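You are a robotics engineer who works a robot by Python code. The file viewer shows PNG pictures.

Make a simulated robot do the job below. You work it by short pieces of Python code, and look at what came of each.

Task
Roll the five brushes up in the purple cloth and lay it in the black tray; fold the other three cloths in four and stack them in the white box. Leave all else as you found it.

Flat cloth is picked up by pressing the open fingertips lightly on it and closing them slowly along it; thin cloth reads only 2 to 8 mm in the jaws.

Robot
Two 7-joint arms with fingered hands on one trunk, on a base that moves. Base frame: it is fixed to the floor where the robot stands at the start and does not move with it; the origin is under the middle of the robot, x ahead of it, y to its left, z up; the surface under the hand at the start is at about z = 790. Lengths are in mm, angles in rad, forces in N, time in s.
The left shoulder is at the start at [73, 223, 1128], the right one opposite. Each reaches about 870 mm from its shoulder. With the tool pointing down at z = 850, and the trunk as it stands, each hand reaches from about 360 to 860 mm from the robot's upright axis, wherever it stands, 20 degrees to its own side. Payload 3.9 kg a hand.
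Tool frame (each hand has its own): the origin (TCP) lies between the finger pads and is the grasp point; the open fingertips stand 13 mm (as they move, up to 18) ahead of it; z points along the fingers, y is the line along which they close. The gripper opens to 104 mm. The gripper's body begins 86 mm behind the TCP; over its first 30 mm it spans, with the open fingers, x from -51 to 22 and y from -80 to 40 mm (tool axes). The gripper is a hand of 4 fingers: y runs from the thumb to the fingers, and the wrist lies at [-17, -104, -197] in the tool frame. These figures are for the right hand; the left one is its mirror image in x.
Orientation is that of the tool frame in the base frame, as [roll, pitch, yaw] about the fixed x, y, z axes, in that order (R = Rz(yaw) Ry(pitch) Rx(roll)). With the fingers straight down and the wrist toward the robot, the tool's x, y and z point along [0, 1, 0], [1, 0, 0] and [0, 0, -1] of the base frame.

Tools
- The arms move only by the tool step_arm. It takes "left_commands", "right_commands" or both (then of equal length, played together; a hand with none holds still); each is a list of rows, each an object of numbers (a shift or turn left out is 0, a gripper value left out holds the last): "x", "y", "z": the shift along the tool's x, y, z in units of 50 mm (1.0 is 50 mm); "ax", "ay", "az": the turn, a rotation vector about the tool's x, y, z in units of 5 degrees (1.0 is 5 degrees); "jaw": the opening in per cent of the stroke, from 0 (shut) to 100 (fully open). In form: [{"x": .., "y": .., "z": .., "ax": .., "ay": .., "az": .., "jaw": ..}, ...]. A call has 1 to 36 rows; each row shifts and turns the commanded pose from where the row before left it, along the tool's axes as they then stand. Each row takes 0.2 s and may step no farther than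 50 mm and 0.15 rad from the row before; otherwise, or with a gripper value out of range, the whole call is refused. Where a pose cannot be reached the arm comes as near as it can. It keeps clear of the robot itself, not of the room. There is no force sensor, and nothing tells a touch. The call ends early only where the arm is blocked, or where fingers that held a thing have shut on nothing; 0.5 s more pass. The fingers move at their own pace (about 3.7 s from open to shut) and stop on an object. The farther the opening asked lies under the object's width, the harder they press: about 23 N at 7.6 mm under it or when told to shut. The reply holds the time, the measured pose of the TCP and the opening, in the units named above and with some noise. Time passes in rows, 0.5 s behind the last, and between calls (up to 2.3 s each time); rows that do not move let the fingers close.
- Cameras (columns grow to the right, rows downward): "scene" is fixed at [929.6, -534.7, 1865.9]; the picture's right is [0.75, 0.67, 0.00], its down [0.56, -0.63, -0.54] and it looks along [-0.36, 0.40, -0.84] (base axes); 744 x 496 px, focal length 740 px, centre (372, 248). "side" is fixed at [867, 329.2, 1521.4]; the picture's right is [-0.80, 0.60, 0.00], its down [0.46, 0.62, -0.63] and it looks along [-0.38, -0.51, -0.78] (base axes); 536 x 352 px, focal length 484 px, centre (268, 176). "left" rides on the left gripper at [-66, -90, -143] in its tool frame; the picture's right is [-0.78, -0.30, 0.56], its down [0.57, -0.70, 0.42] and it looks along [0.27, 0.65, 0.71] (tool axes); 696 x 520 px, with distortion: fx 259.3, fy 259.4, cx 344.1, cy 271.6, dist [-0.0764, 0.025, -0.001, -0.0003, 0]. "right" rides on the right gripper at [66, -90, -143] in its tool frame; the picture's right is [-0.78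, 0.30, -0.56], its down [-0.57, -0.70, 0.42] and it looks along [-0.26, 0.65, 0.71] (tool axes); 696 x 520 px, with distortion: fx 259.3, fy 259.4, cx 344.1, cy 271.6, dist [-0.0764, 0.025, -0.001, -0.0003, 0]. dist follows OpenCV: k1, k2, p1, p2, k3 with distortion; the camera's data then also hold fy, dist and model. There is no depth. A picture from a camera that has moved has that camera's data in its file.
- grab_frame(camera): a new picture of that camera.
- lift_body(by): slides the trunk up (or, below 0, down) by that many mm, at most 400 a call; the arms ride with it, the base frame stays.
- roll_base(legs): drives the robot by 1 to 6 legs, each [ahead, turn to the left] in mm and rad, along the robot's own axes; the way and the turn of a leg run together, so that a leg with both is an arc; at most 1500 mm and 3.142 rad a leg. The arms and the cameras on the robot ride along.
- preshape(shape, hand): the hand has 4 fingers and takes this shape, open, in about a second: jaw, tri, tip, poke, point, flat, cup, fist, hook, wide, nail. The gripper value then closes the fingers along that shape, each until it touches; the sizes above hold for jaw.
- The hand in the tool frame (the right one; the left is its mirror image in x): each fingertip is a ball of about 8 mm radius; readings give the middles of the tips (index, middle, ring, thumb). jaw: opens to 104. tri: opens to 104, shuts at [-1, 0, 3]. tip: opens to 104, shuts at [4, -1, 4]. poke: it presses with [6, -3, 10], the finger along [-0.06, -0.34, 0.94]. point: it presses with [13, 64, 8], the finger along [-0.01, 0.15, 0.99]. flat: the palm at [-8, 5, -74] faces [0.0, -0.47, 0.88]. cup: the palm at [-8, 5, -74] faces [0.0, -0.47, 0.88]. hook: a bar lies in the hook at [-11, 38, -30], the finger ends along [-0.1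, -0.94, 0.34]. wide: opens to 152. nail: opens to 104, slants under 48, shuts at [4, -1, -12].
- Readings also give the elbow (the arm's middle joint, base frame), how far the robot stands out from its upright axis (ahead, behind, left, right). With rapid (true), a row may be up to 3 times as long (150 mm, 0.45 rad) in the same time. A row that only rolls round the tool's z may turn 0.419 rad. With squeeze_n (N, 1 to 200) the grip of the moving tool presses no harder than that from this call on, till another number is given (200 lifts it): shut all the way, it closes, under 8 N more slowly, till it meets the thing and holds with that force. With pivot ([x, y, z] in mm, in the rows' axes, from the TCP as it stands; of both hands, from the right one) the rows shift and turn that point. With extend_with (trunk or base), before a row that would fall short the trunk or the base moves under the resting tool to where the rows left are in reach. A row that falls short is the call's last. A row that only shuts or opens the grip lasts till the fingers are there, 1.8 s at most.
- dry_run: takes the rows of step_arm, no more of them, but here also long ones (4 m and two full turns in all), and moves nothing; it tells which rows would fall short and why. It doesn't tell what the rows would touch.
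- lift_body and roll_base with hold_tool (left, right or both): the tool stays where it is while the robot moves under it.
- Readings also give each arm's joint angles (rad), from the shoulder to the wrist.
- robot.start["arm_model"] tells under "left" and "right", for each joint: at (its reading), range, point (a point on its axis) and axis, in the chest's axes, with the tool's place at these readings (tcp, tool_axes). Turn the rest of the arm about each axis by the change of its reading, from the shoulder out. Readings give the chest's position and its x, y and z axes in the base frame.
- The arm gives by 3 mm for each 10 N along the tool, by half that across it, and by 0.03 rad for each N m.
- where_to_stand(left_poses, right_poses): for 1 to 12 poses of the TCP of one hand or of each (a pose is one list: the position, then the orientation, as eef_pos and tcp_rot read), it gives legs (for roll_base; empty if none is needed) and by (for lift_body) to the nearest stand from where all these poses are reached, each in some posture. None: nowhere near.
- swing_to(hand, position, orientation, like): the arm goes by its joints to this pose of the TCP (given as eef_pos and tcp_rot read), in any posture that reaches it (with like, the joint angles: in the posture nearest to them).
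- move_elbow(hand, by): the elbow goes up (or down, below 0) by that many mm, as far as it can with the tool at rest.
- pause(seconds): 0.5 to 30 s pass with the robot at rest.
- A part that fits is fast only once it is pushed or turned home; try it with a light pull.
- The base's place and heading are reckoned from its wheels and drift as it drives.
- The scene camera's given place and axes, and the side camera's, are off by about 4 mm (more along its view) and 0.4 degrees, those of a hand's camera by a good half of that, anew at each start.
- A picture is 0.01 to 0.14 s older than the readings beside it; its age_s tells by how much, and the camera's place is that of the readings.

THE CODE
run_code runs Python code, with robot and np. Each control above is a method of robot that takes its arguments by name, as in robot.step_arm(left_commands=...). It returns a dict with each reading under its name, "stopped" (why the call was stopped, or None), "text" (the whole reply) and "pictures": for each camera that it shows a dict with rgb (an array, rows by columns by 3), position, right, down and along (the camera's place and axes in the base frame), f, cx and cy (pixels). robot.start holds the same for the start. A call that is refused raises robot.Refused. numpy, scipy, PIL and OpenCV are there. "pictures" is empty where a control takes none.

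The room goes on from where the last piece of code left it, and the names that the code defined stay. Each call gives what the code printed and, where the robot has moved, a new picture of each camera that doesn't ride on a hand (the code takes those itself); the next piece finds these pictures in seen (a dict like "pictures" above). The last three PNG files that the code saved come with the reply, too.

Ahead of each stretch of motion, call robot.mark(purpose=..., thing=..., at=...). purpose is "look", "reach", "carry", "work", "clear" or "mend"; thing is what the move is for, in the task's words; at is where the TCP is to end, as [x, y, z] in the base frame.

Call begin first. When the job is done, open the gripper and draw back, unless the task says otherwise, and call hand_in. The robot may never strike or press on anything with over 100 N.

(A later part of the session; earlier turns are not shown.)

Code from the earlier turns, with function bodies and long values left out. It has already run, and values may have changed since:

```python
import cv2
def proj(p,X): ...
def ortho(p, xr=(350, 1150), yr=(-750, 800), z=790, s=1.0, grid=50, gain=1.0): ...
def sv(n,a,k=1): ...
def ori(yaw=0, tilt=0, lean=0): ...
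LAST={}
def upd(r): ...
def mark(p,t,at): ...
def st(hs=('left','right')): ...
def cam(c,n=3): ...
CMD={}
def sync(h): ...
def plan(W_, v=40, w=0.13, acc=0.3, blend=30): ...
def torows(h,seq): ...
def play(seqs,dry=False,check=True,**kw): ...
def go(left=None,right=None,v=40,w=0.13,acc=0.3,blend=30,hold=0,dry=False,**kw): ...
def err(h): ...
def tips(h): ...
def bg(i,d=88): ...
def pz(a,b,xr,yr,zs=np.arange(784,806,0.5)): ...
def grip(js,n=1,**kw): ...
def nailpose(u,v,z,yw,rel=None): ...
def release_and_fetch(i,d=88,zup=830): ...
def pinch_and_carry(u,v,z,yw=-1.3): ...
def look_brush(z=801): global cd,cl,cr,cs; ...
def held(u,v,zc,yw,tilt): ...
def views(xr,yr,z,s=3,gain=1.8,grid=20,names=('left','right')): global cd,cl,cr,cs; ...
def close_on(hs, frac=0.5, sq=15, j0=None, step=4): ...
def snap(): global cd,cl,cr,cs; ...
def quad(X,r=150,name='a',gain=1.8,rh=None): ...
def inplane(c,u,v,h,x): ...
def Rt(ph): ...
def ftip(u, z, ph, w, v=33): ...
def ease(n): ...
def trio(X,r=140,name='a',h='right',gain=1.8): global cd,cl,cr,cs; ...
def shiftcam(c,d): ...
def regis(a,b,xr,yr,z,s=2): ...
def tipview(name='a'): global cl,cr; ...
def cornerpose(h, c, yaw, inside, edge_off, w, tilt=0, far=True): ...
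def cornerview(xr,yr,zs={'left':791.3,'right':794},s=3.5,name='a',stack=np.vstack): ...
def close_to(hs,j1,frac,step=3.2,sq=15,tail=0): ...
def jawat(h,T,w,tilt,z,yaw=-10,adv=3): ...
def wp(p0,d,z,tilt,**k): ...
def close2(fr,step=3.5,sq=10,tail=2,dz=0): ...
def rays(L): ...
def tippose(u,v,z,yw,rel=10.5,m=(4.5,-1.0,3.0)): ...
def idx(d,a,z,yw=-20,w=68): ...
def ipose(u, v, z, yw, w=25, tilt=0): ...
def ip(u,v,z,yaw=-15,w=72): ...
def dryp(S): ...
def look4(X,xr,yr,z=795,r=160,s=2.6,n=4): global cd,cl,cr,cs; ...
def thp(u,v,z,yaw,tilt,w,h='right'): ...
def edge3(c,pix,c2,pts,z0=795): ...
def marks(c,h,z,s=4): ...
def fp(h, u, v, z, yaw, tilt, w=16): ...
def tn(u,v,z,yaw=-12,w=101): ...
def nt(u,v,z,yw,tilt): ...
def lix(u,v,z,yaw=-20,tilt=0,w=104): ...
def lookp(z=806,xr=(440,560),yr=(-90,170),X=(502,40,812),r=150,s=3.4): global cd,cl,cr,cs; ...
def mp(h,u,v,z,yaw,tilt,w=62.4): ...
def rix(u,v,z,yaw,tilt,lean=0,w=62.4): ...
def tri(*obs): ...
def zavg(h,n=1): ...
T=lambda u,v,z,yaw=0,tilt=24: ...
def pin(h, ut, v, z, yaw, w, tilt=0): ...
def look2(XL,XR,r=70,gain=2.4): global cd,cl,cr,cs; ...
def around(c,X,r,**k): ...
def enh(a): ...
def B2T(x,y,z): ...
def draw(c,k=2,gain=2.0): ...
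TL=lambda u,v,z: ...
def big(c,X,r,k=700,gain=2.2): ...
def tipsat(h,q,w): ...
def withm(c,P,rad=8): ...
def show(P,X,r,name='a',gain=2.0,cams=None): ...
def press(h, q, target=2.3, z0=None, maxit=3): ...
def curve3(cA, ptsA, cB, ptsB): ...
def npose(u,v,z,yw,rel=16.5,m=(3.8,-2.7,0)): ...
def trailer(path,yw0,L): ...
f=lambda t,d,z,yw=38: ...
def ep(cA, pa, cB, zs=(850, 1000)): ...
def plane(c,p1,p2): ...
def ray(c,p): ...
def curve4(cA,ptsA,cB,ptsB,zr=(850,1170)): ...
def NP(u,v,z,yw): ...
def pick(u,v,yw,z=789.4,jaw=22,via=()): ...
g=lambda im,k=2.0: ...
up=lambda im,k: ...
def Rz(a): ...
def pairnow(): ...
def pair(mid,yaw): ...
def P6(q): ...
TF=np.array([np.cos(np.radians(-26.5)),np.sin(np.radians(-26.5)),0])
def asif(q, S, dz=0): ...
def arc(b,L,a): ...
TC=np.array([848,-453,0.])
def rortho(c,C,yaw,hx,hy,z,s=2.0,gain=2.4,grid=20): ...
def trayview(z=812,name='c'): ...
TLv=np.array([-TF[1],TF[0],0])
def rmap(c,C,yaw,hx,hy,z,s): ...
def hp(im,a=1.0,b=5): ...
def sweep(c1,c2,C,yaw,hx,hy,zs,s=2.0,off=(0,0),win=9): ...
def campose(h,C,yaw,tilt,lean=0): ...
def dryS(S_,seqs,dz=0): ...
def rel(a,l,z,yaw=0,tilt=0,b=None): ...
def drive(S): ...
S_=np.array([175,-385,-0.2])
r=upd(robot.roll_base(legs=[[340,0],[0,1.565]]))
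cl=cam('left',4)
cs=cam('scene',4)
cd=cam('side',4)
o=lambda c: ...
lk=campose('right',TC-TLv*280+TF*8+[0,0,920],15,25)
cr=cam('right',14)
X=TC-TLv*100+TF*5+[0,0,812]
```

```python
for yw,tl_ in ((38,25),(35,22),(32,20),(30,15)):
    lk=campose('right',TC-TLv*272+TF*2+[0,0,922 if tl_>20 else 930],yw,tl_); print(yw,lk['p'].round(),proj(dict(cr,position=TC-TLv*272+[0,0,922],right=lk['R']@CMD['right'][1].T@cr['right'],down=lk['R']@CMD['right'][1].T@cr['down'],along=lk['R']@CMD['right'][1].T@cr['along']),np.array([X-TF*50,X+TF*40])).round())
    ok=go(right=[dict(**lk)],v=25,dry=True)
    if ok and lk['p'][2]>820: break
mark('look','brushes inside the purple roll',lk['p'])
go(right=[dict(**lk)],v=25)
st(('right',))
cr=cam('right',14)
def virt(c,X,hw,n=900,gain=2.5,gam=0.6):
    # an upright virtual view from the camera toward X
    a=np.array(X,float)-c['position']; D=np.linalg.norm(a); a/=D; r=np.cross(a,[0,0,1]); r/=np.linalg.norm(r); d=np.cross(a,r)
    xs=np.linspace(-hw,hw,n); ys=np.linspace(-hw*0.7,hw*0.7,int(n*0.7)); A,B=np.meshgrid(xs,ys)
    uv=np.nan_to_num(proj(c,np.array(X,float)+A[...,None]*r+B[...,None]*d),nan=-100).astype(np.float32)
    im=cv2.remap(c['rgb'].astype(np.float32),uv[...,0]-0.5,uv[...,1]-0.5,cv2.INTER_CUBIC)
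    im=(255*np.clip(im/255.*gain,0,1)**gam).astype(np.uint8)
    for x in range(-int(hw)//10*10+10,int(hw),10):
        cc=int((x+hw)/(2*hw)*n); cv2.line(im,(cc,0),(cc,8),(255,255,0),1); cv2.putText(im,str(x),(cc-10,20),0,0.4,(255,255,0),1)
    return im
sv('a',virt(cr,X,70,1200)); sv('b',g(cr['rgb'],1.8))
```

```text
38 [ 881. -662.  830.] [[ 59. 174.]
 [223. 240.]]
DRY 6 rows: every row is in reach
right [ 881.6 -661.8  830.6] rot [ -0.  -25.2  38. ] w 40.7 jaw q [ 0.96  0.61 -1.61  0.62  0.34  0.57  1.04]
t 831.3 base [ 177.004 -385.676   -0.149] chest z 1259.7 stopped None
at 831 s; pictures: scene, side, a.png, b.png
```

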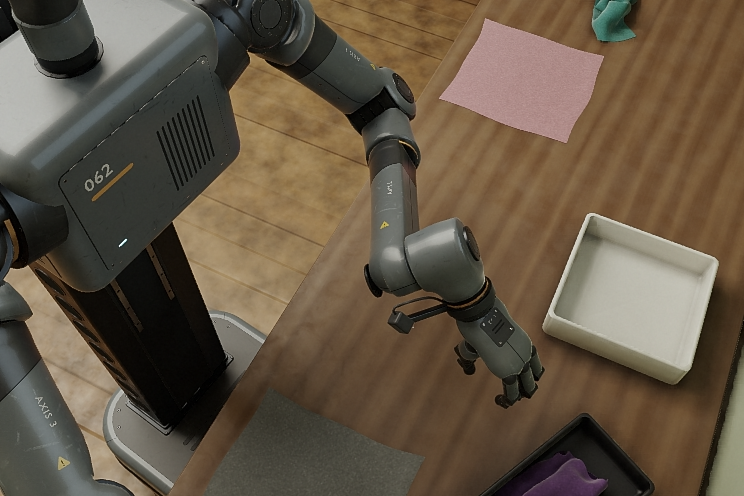

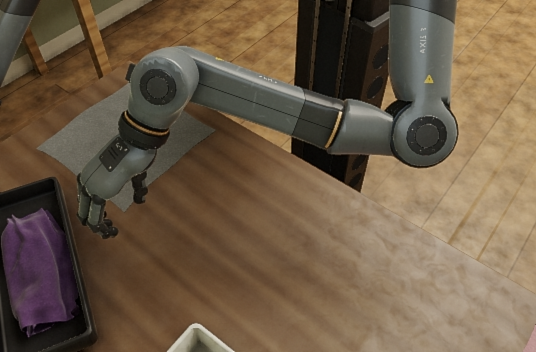

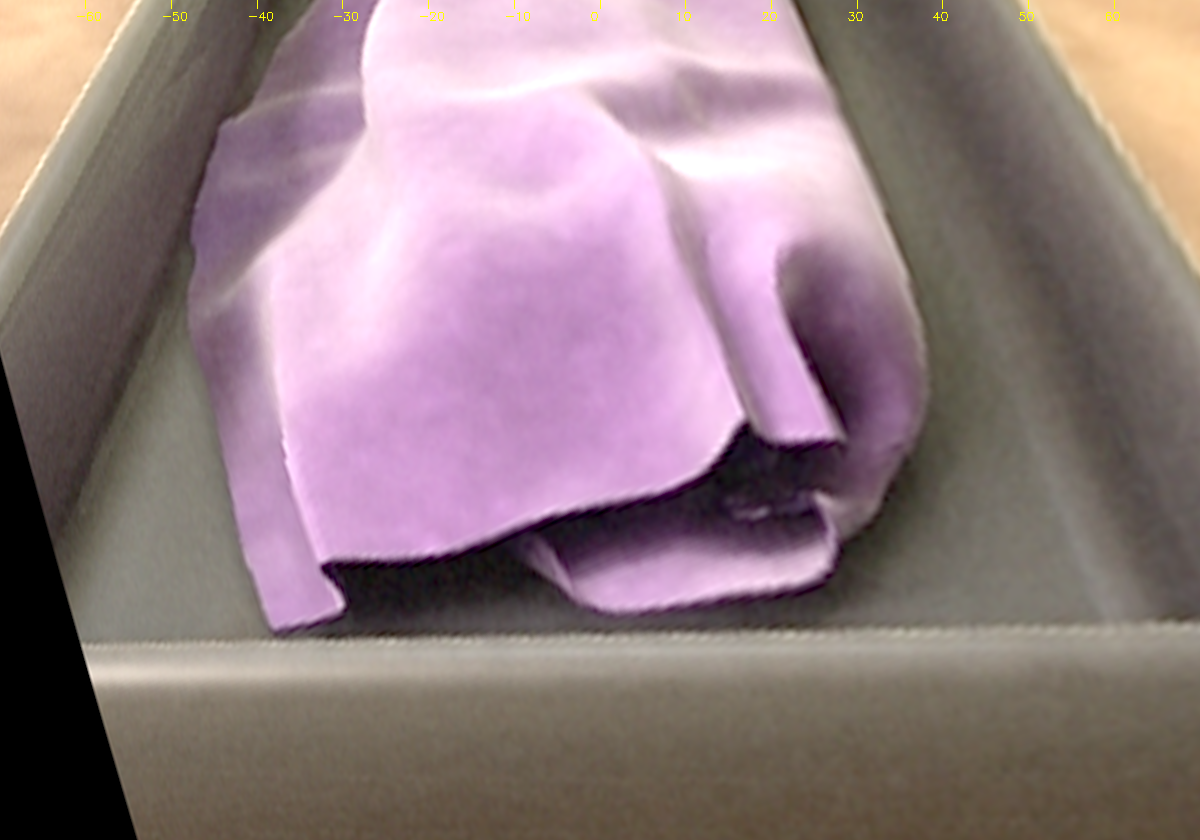

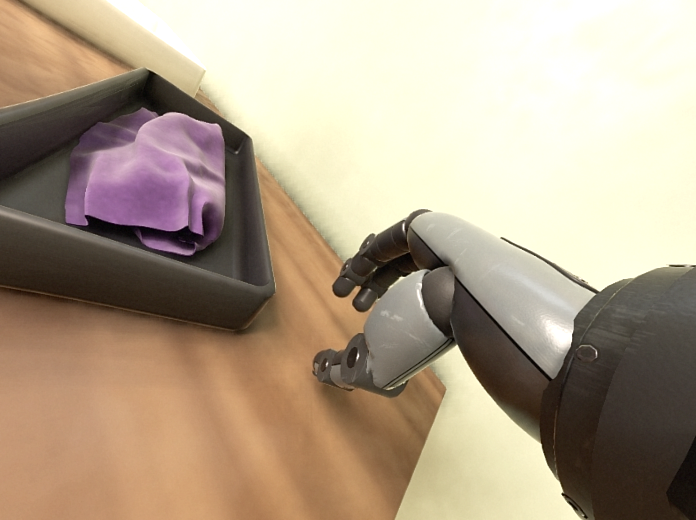

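```python
def tq(a,l,z,y=0,tilt=0): return dict(p=TC+TF*a+TLv*l+[0,0,z],R=ori(-26.5+y,tilt))
def tf(p): d=np.array(p,float)-TC; return np.array([d@TF,d@TLv,d[2]]) if np.ndim(p)==1 else np.stack([d@TF,d@TLv,d[:,2]],1)
qL=tq(-6,97,866,2); qR=tq(-4,-97,866,-2)
mark('reach','both ends of the purple roll',qR['p'])
go(left=[dict(p=(760,-350,925),jaw=27),dict(p=qL['p']+[-25,5,30],R=qL['R']),dict(**qL)],right=[dict(p=(868,-660,880),R=ori(25,18),jaw=27),dict(p=qR['p']+[0,-25,28],R=ori(-20,3)),dict(**qR)],v=30,blend=25)
st()
cl=cam('left',6); cr=cam('right',6); cs=cam('scene',6); cd=cam('side',6)
quad(TC+[0,0,815],r=150,name='b',gain=2.4); trayview(822)
print(tf(tips('left')).round(1),tf(tips('right')).round(1))
```

```text
left [ 886.3 -363.4  864.6] rot [  0.    0.2 -24.5] w 27.3 jaw q [ 0.68  0.45 -0.71  1.28  0.52 -0.96  0.44]
right [ 801.3 -538.4  865.5] rot [  0.    0.2 -28.7] w 29.9 jaw q [ 1.11  0.61 -1.53  1.51  0.57 -1.23  1.8 ]
t 834.3 base [ 177.004 -385.676   -0.149] chest z 1259.9 stopped None
[[ 15.9  89.7 860.9]
 [ 15.9 108.5 860.6]
 [ 15.2 129.5 864.7]
 [-28.3  96.5 861.8]] [[  19.   -88.9  861.8]
 [  17.9 -108.7  861.6]
 [  16.6 -129.6  865.3]
 [ -26.4  -96.5  862.5]]
at 834 s; pictures: scene, side, b.png, c.png
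```

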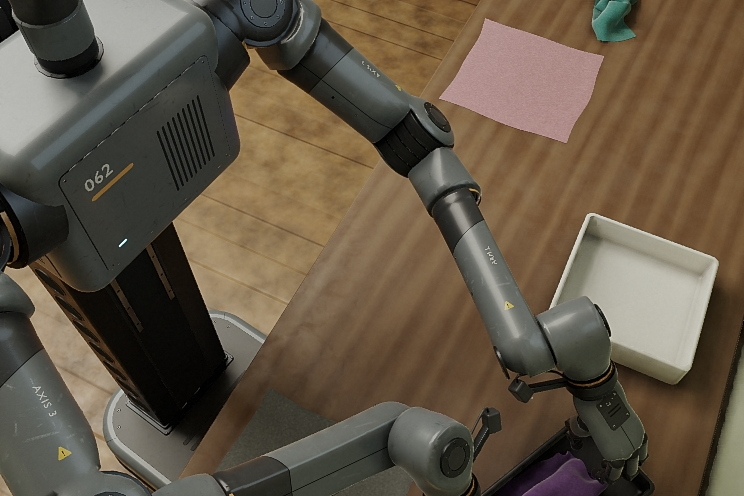

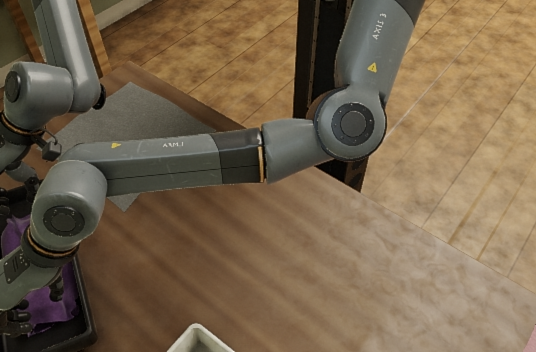

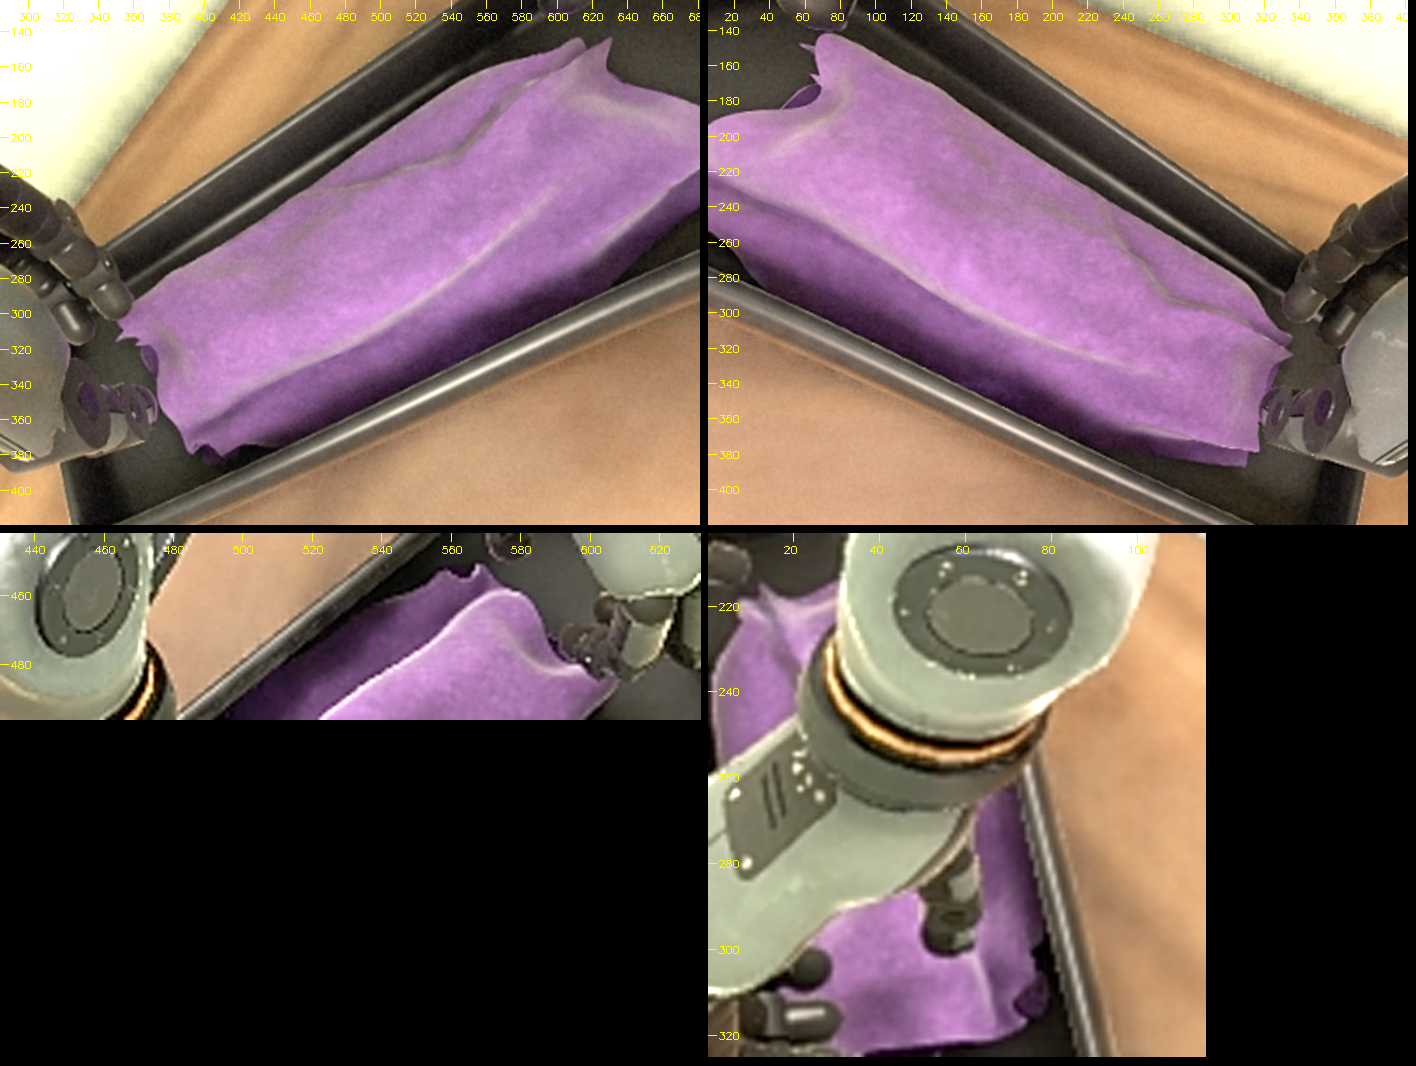

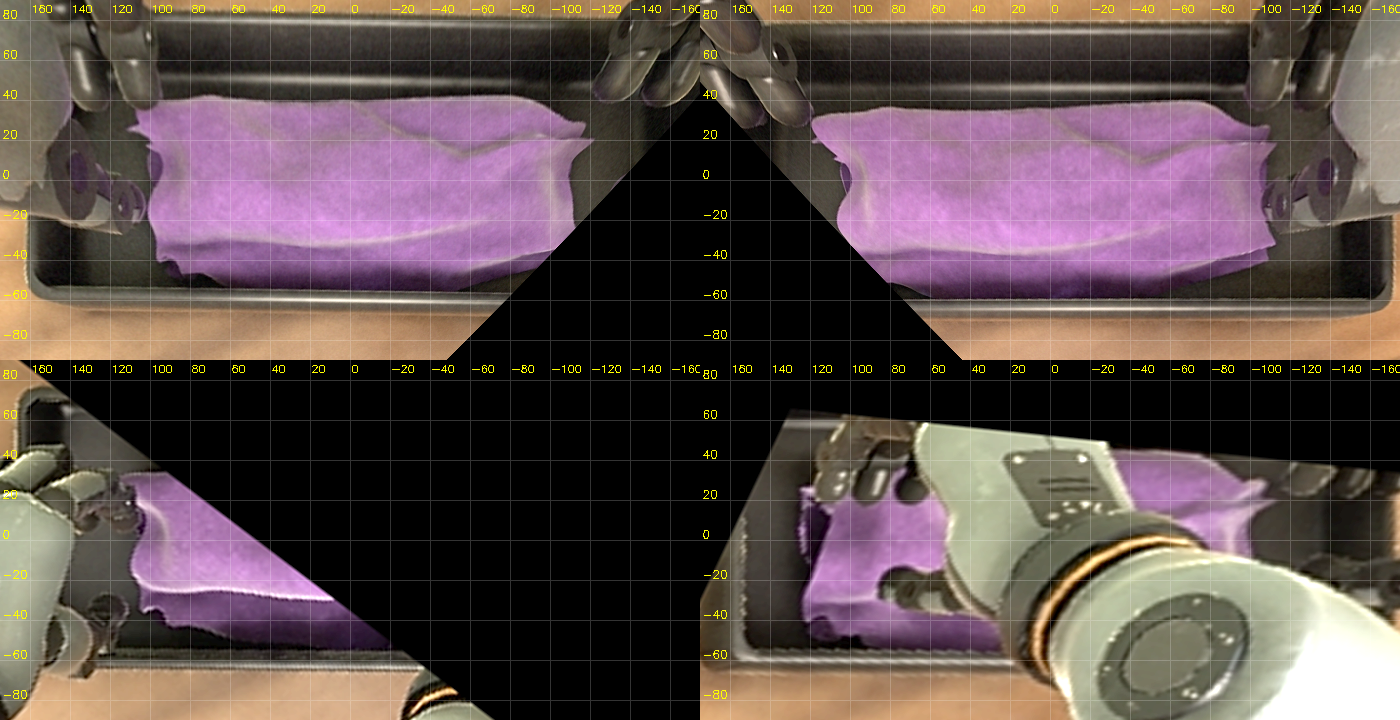

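```python
def tq(a,l,z,y=0,tilt=0,lean=0): return dict(p=TC+TF*a+TLv*l+[0,0,z],R=ori(-26.5+y,tilt,lean))
qL=tq(-10,93,819,6,0,-4); qR=tq(-7,-100,817,-6,0,4)
print(tf(tipsat('left',qL,28)).round(1),tf(tipsat('right',qR,28)).round(1))
mark('reach','both ends of the purple roll',qR['p'])
go(left=[dict(p=qL['p']+[0,0,26],R=qL['R']),dict(**qL,v=6)],right=[dict(p=qR['p']+[0,0,26],R=qR['R']),dict(**qR)],v=12,blend=8)
print(zavg('left'),zavg('right')); st()
cl=cam('left',6); cr=cam('right',6); cs=cam('scene',6); cd=cam('side',6)
show([],qL['p']-[0,0,4],58,'a',gain=2.8); show([],qR['p']-[0,0,4],58,'b',gain=2.8)
```

```text
[[ 12.4  86.7 815.6]
 [ 10.8 105.9 814. ]
 [  8.6 126.4 816.8]
 [-32.4  90.4 816. ]] [[  15.4  -93.7  813.6]
 [  13.8 -112.9  812. ]
 [  11.6 -133.4  814.8]
 [ -29.4  -97.4  814. ]]
[ 0.24131191 -0.88608979 -0.8       ] [ 0.39151285 -0.50517513 -0.3       ]
left [ 880.8 -366.2  818.2] rot [ -4.1   0.1 -20.6] w 27.3 jaw q [ 0.64  0.39 -0.71  1.18  0.48 -0.86  0.5 ]
right [ 797.5 -539.9  816.7] rot [  4.    0.  -32.3] w 29.9 jaw q [ 1.03  0.57 -1.56  1.42  0.47 -1.14  1.93]
t 836.3 base [ 177.004 -385.676   -0.149] chest z 1259.0 stopped None
at 836 s; pictures: scene, side, a.png, b.png
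```

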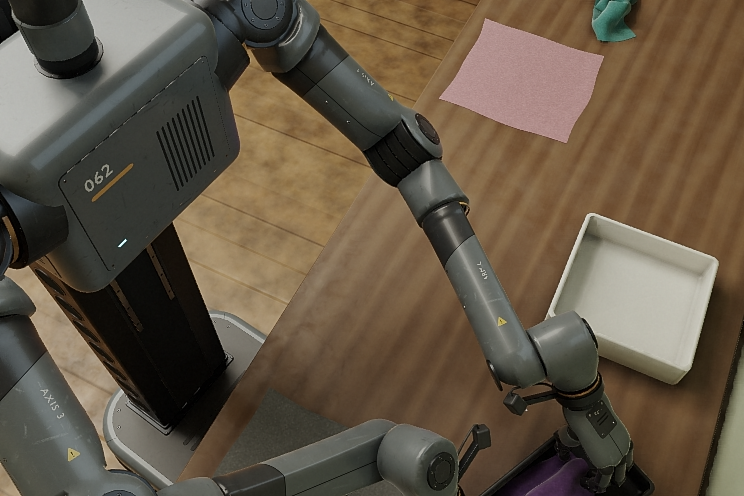

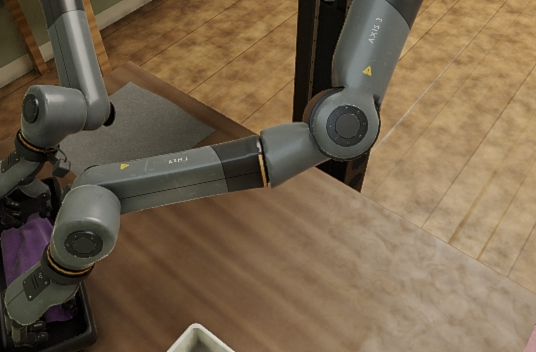

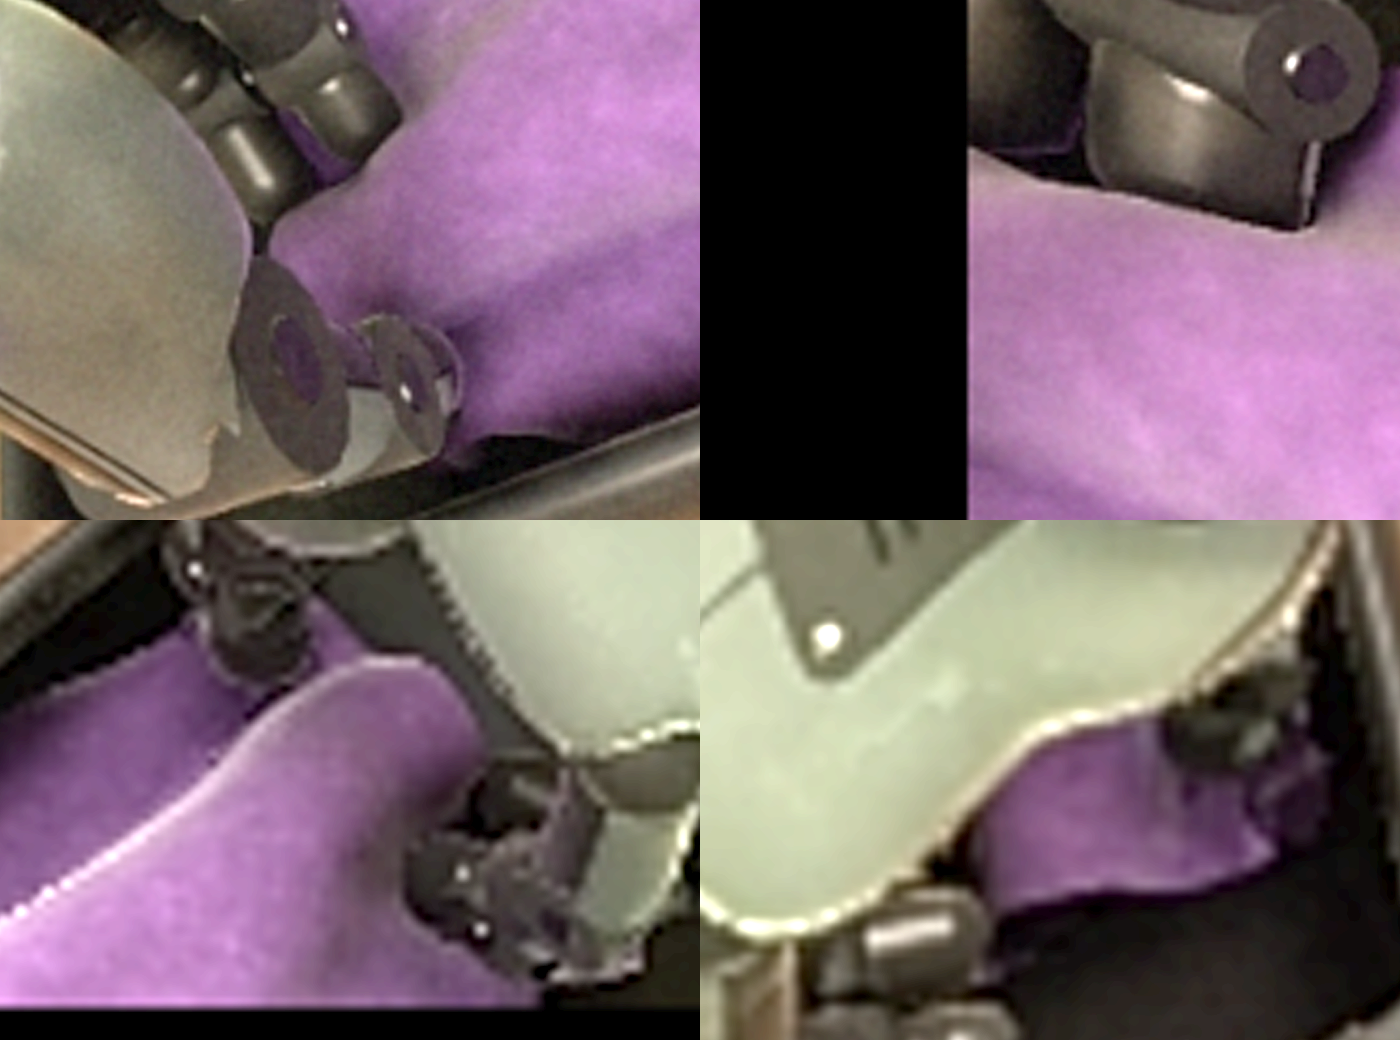

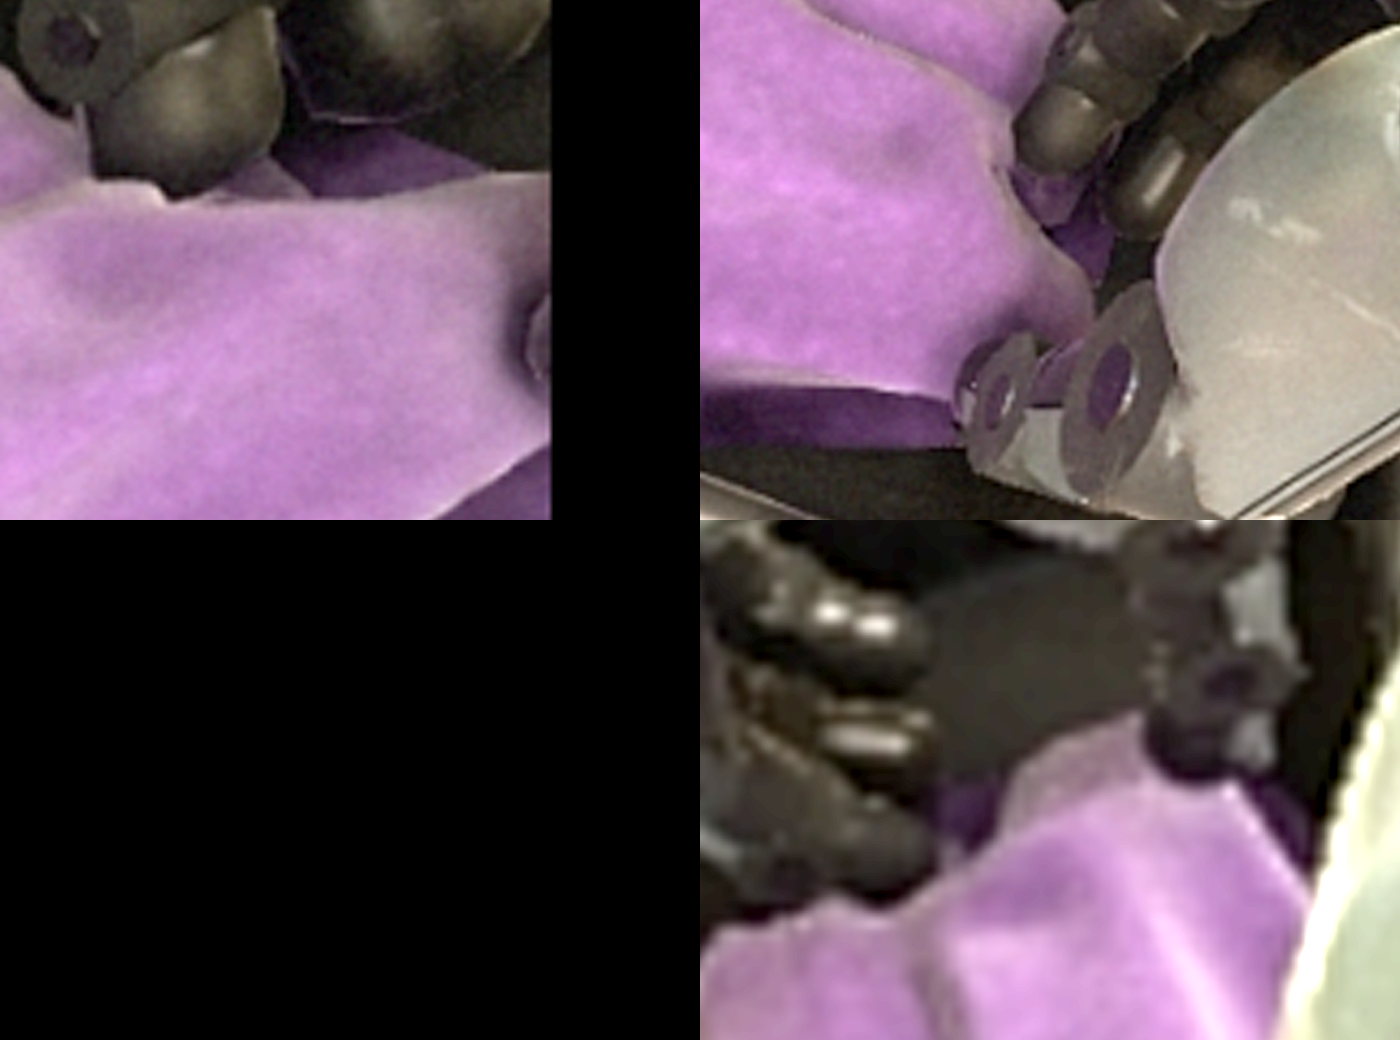

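```python
mark('work','pinch both ends of the purple roll',CMD['right'][0])
S={}
js=[27,27,23.8,20.6,17.4,14.2,0,0,0,0]
for h,q1 in (('left',tq(-10,91,815.5,6,0,-4)),('right',tq(-6,-97,812.5,-6,0,4))):
    p,R=CMD[h]; s=[]
    for i,j in enumerate(js):
        a=min(1,(i+1)/2); b=min(1,max(0,(i-1)/4))
        d=q1['p']-p; s.append((p+np.array([d[0]*b,d[1]*b,d[2]*a]),R,j))
    S[h]=s
play(S,squeeze_n=20)
print(zavg('left'),zavg('right')); st(); print(LAST['left_fingertips'],LAST['right_fingertips'])
cl=cam('left',6); cr=cam('right',6); cs=cam('scene',6); cd=cam('side',6)
show([],CMD['left'][0]-[0,0,2],58,'a',gain=2.8); show([],CMD['right'][0]-[0,0,2],58,'b',gain=2.8)
```

```text
[ 0.21193812 -0.19182188  1.1       ] [ 0.41284102 -1.70184733  0.6       ]
left [ 879.9 -367.3  816.6] rot [ -4.1  -0.  -20.4] w 6.4 jaw q [ 0.64  0.39 -0.71  1.17  0.48 -0.85  0.5 ]
right [ 799.8 -538.8  813.1] rot [  4.   -0.1 -32.4] w 6.4 jaw q [ 1.03  0.55 -1.56  1.39  0.47 -1.13  1.92]
t 839.3 base [ 177.03  -385.579   -0.149] chest z 1259.3 stopped None
[[-7.5, 9.7, 4.2], [11.2, 8.4, 3.4], [30.1, 6.3, 0.8], [0.7, -4.8, 0.1]] [[7.0, 8.7, 3.7], [-11.1, 8.4, 1.0], [-30.0, 4.5, 0.3], [-0.8, -7.0, 0.2]]
at 841 s; pictures: scene, side, a.png, b.png
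```

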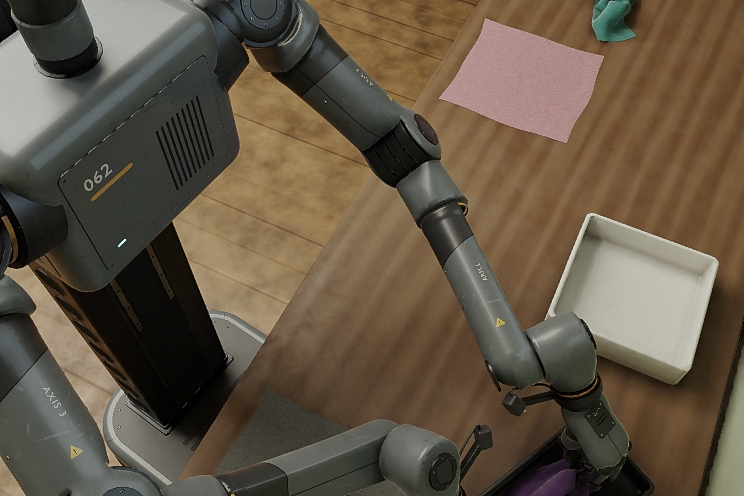

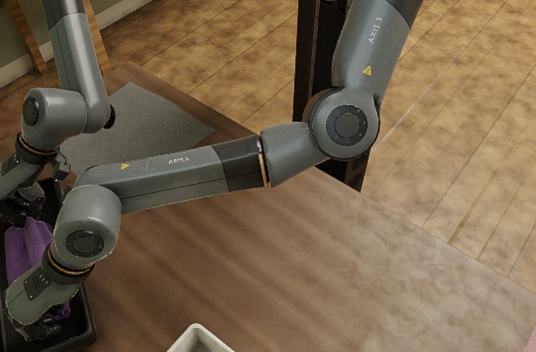

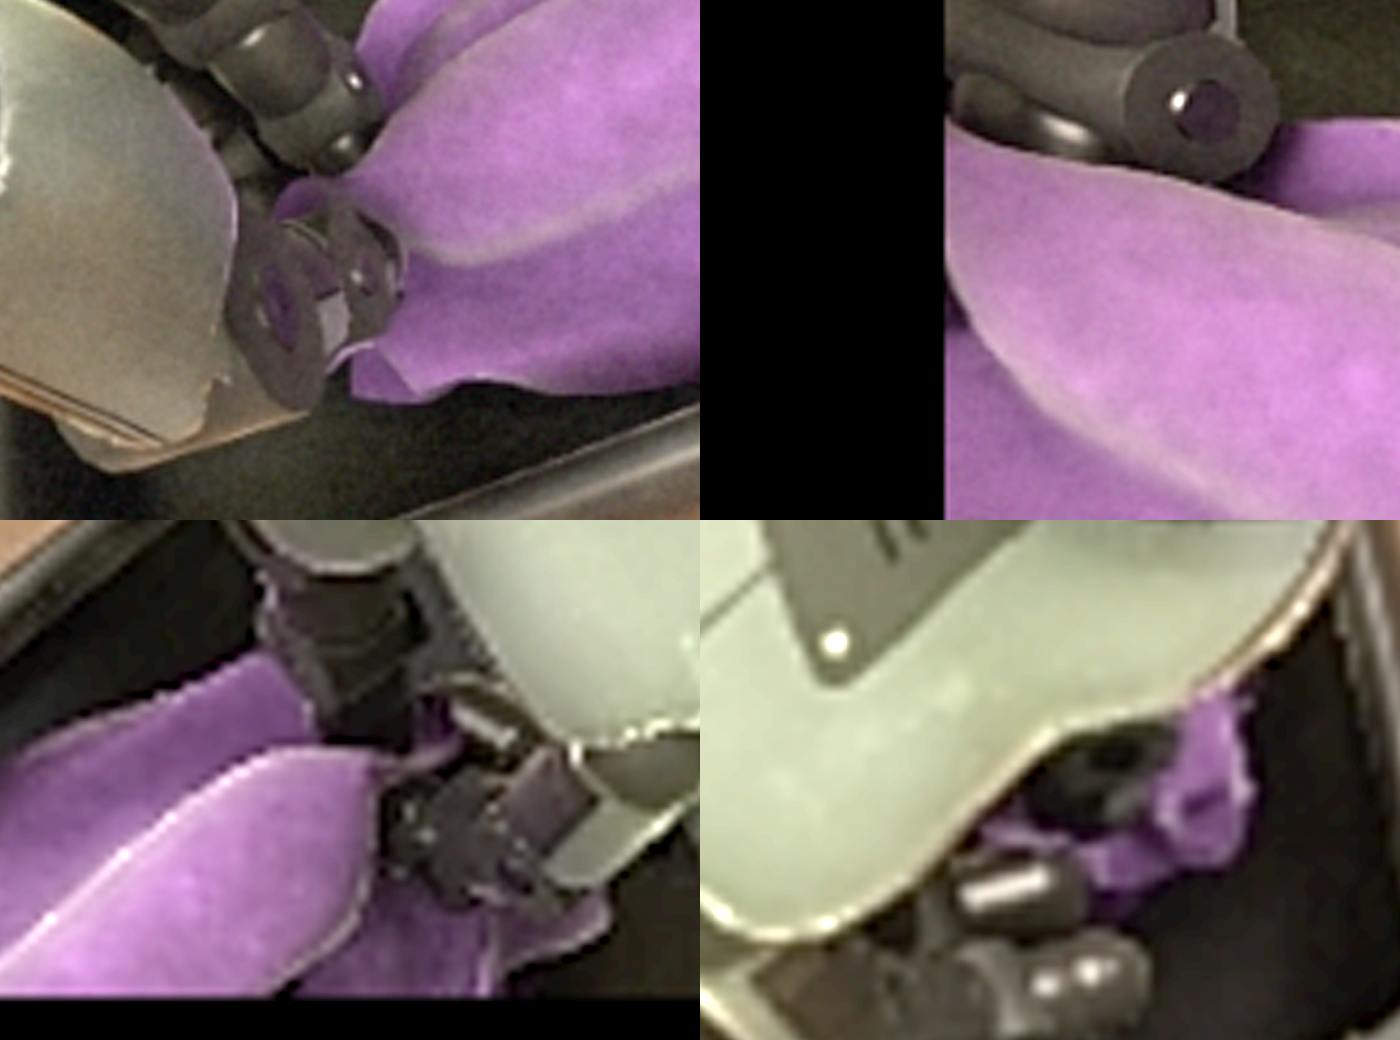

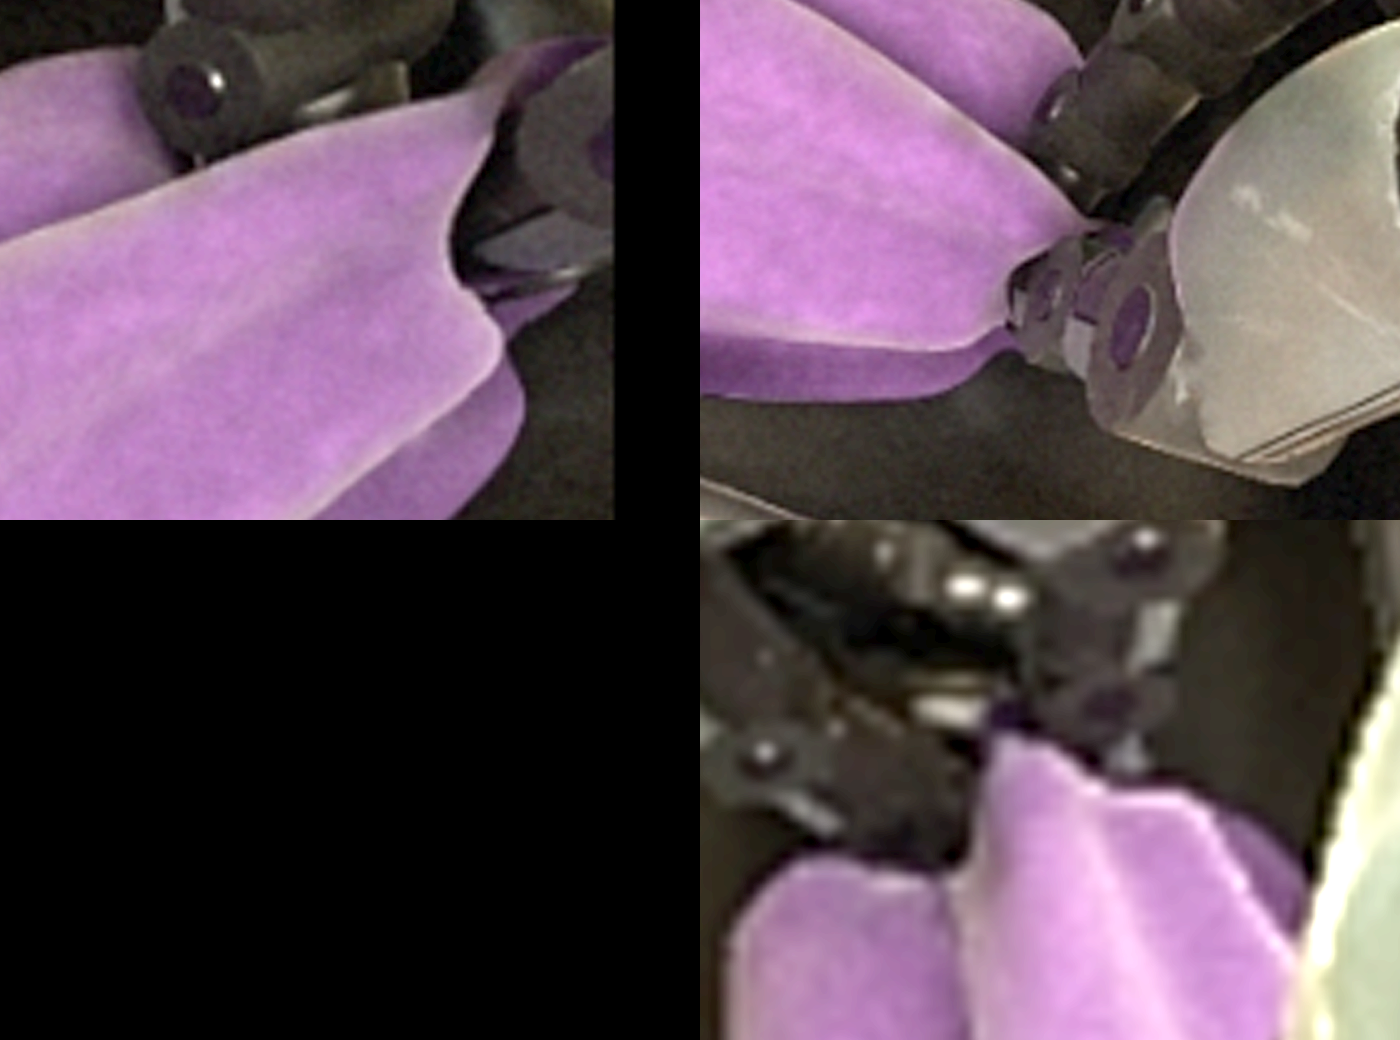

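```python
trayview(822,'a')
def tmove(seq,dl=0):
    L_=[];R_=[]
    for a,z in seq:
        L_.append(dict(p=TC+TF*a+TLv*(tf(CMD['left'][0])[1]-dl)+[0,0,z])); R_.append(dict(p=TC+TF*a+TLv*(tf(CMD['right'][0])[1]+dl)+[0,0,z]))
    return L_,R_
L_,R_=tmove([(-10,832),(-15,852)],0.5)
mark('work','roll the purple roll on',R_[-1]['p'])
go(left=L_,right=R_,v=7,blend=8)
st(); print(LAST['left_fingertips'],LAST['right_fingertips'])
cl=cam('left',6); cr=cam('right',6); cs=cam('scene',6); cd=cam('side',6)
quad(TC+[0,0,825],r=150,name='b',gain=2.6); trayview(822)
```

```text
left [ 875.8 -365.6  851.2] rot [ -4.1   0.2 -20.5] w 3.3 jaw q [ 0.63  0.44 -0.7   1.3   0.49 -0.94  0.53]
right [ 792.3 -533.7  851.2] rot [  4.    0.  -32.3] w 1.1 jaw q [ 1.06  0.61 -1.52  1.52  0.49 -1.22  1.91]
t 842.6 base [ 177.004 -385.676   -0.149] chest z 1260.2 stopped None
[[-7.5, 9.7, 4.2], [11.2, 8.4, 3.4], [29.7, 3.0, 0.3], [0.2, -4.6, 0.6]] [[7.0, 8.7, 3.7], [-11.5, 6.5, 3.1], [-28.7, 0.9, 0.1], [-0.2, -6.1, 0.7]]
at 843 s; pictures: scene, side, a.png, b.png, c.png
```

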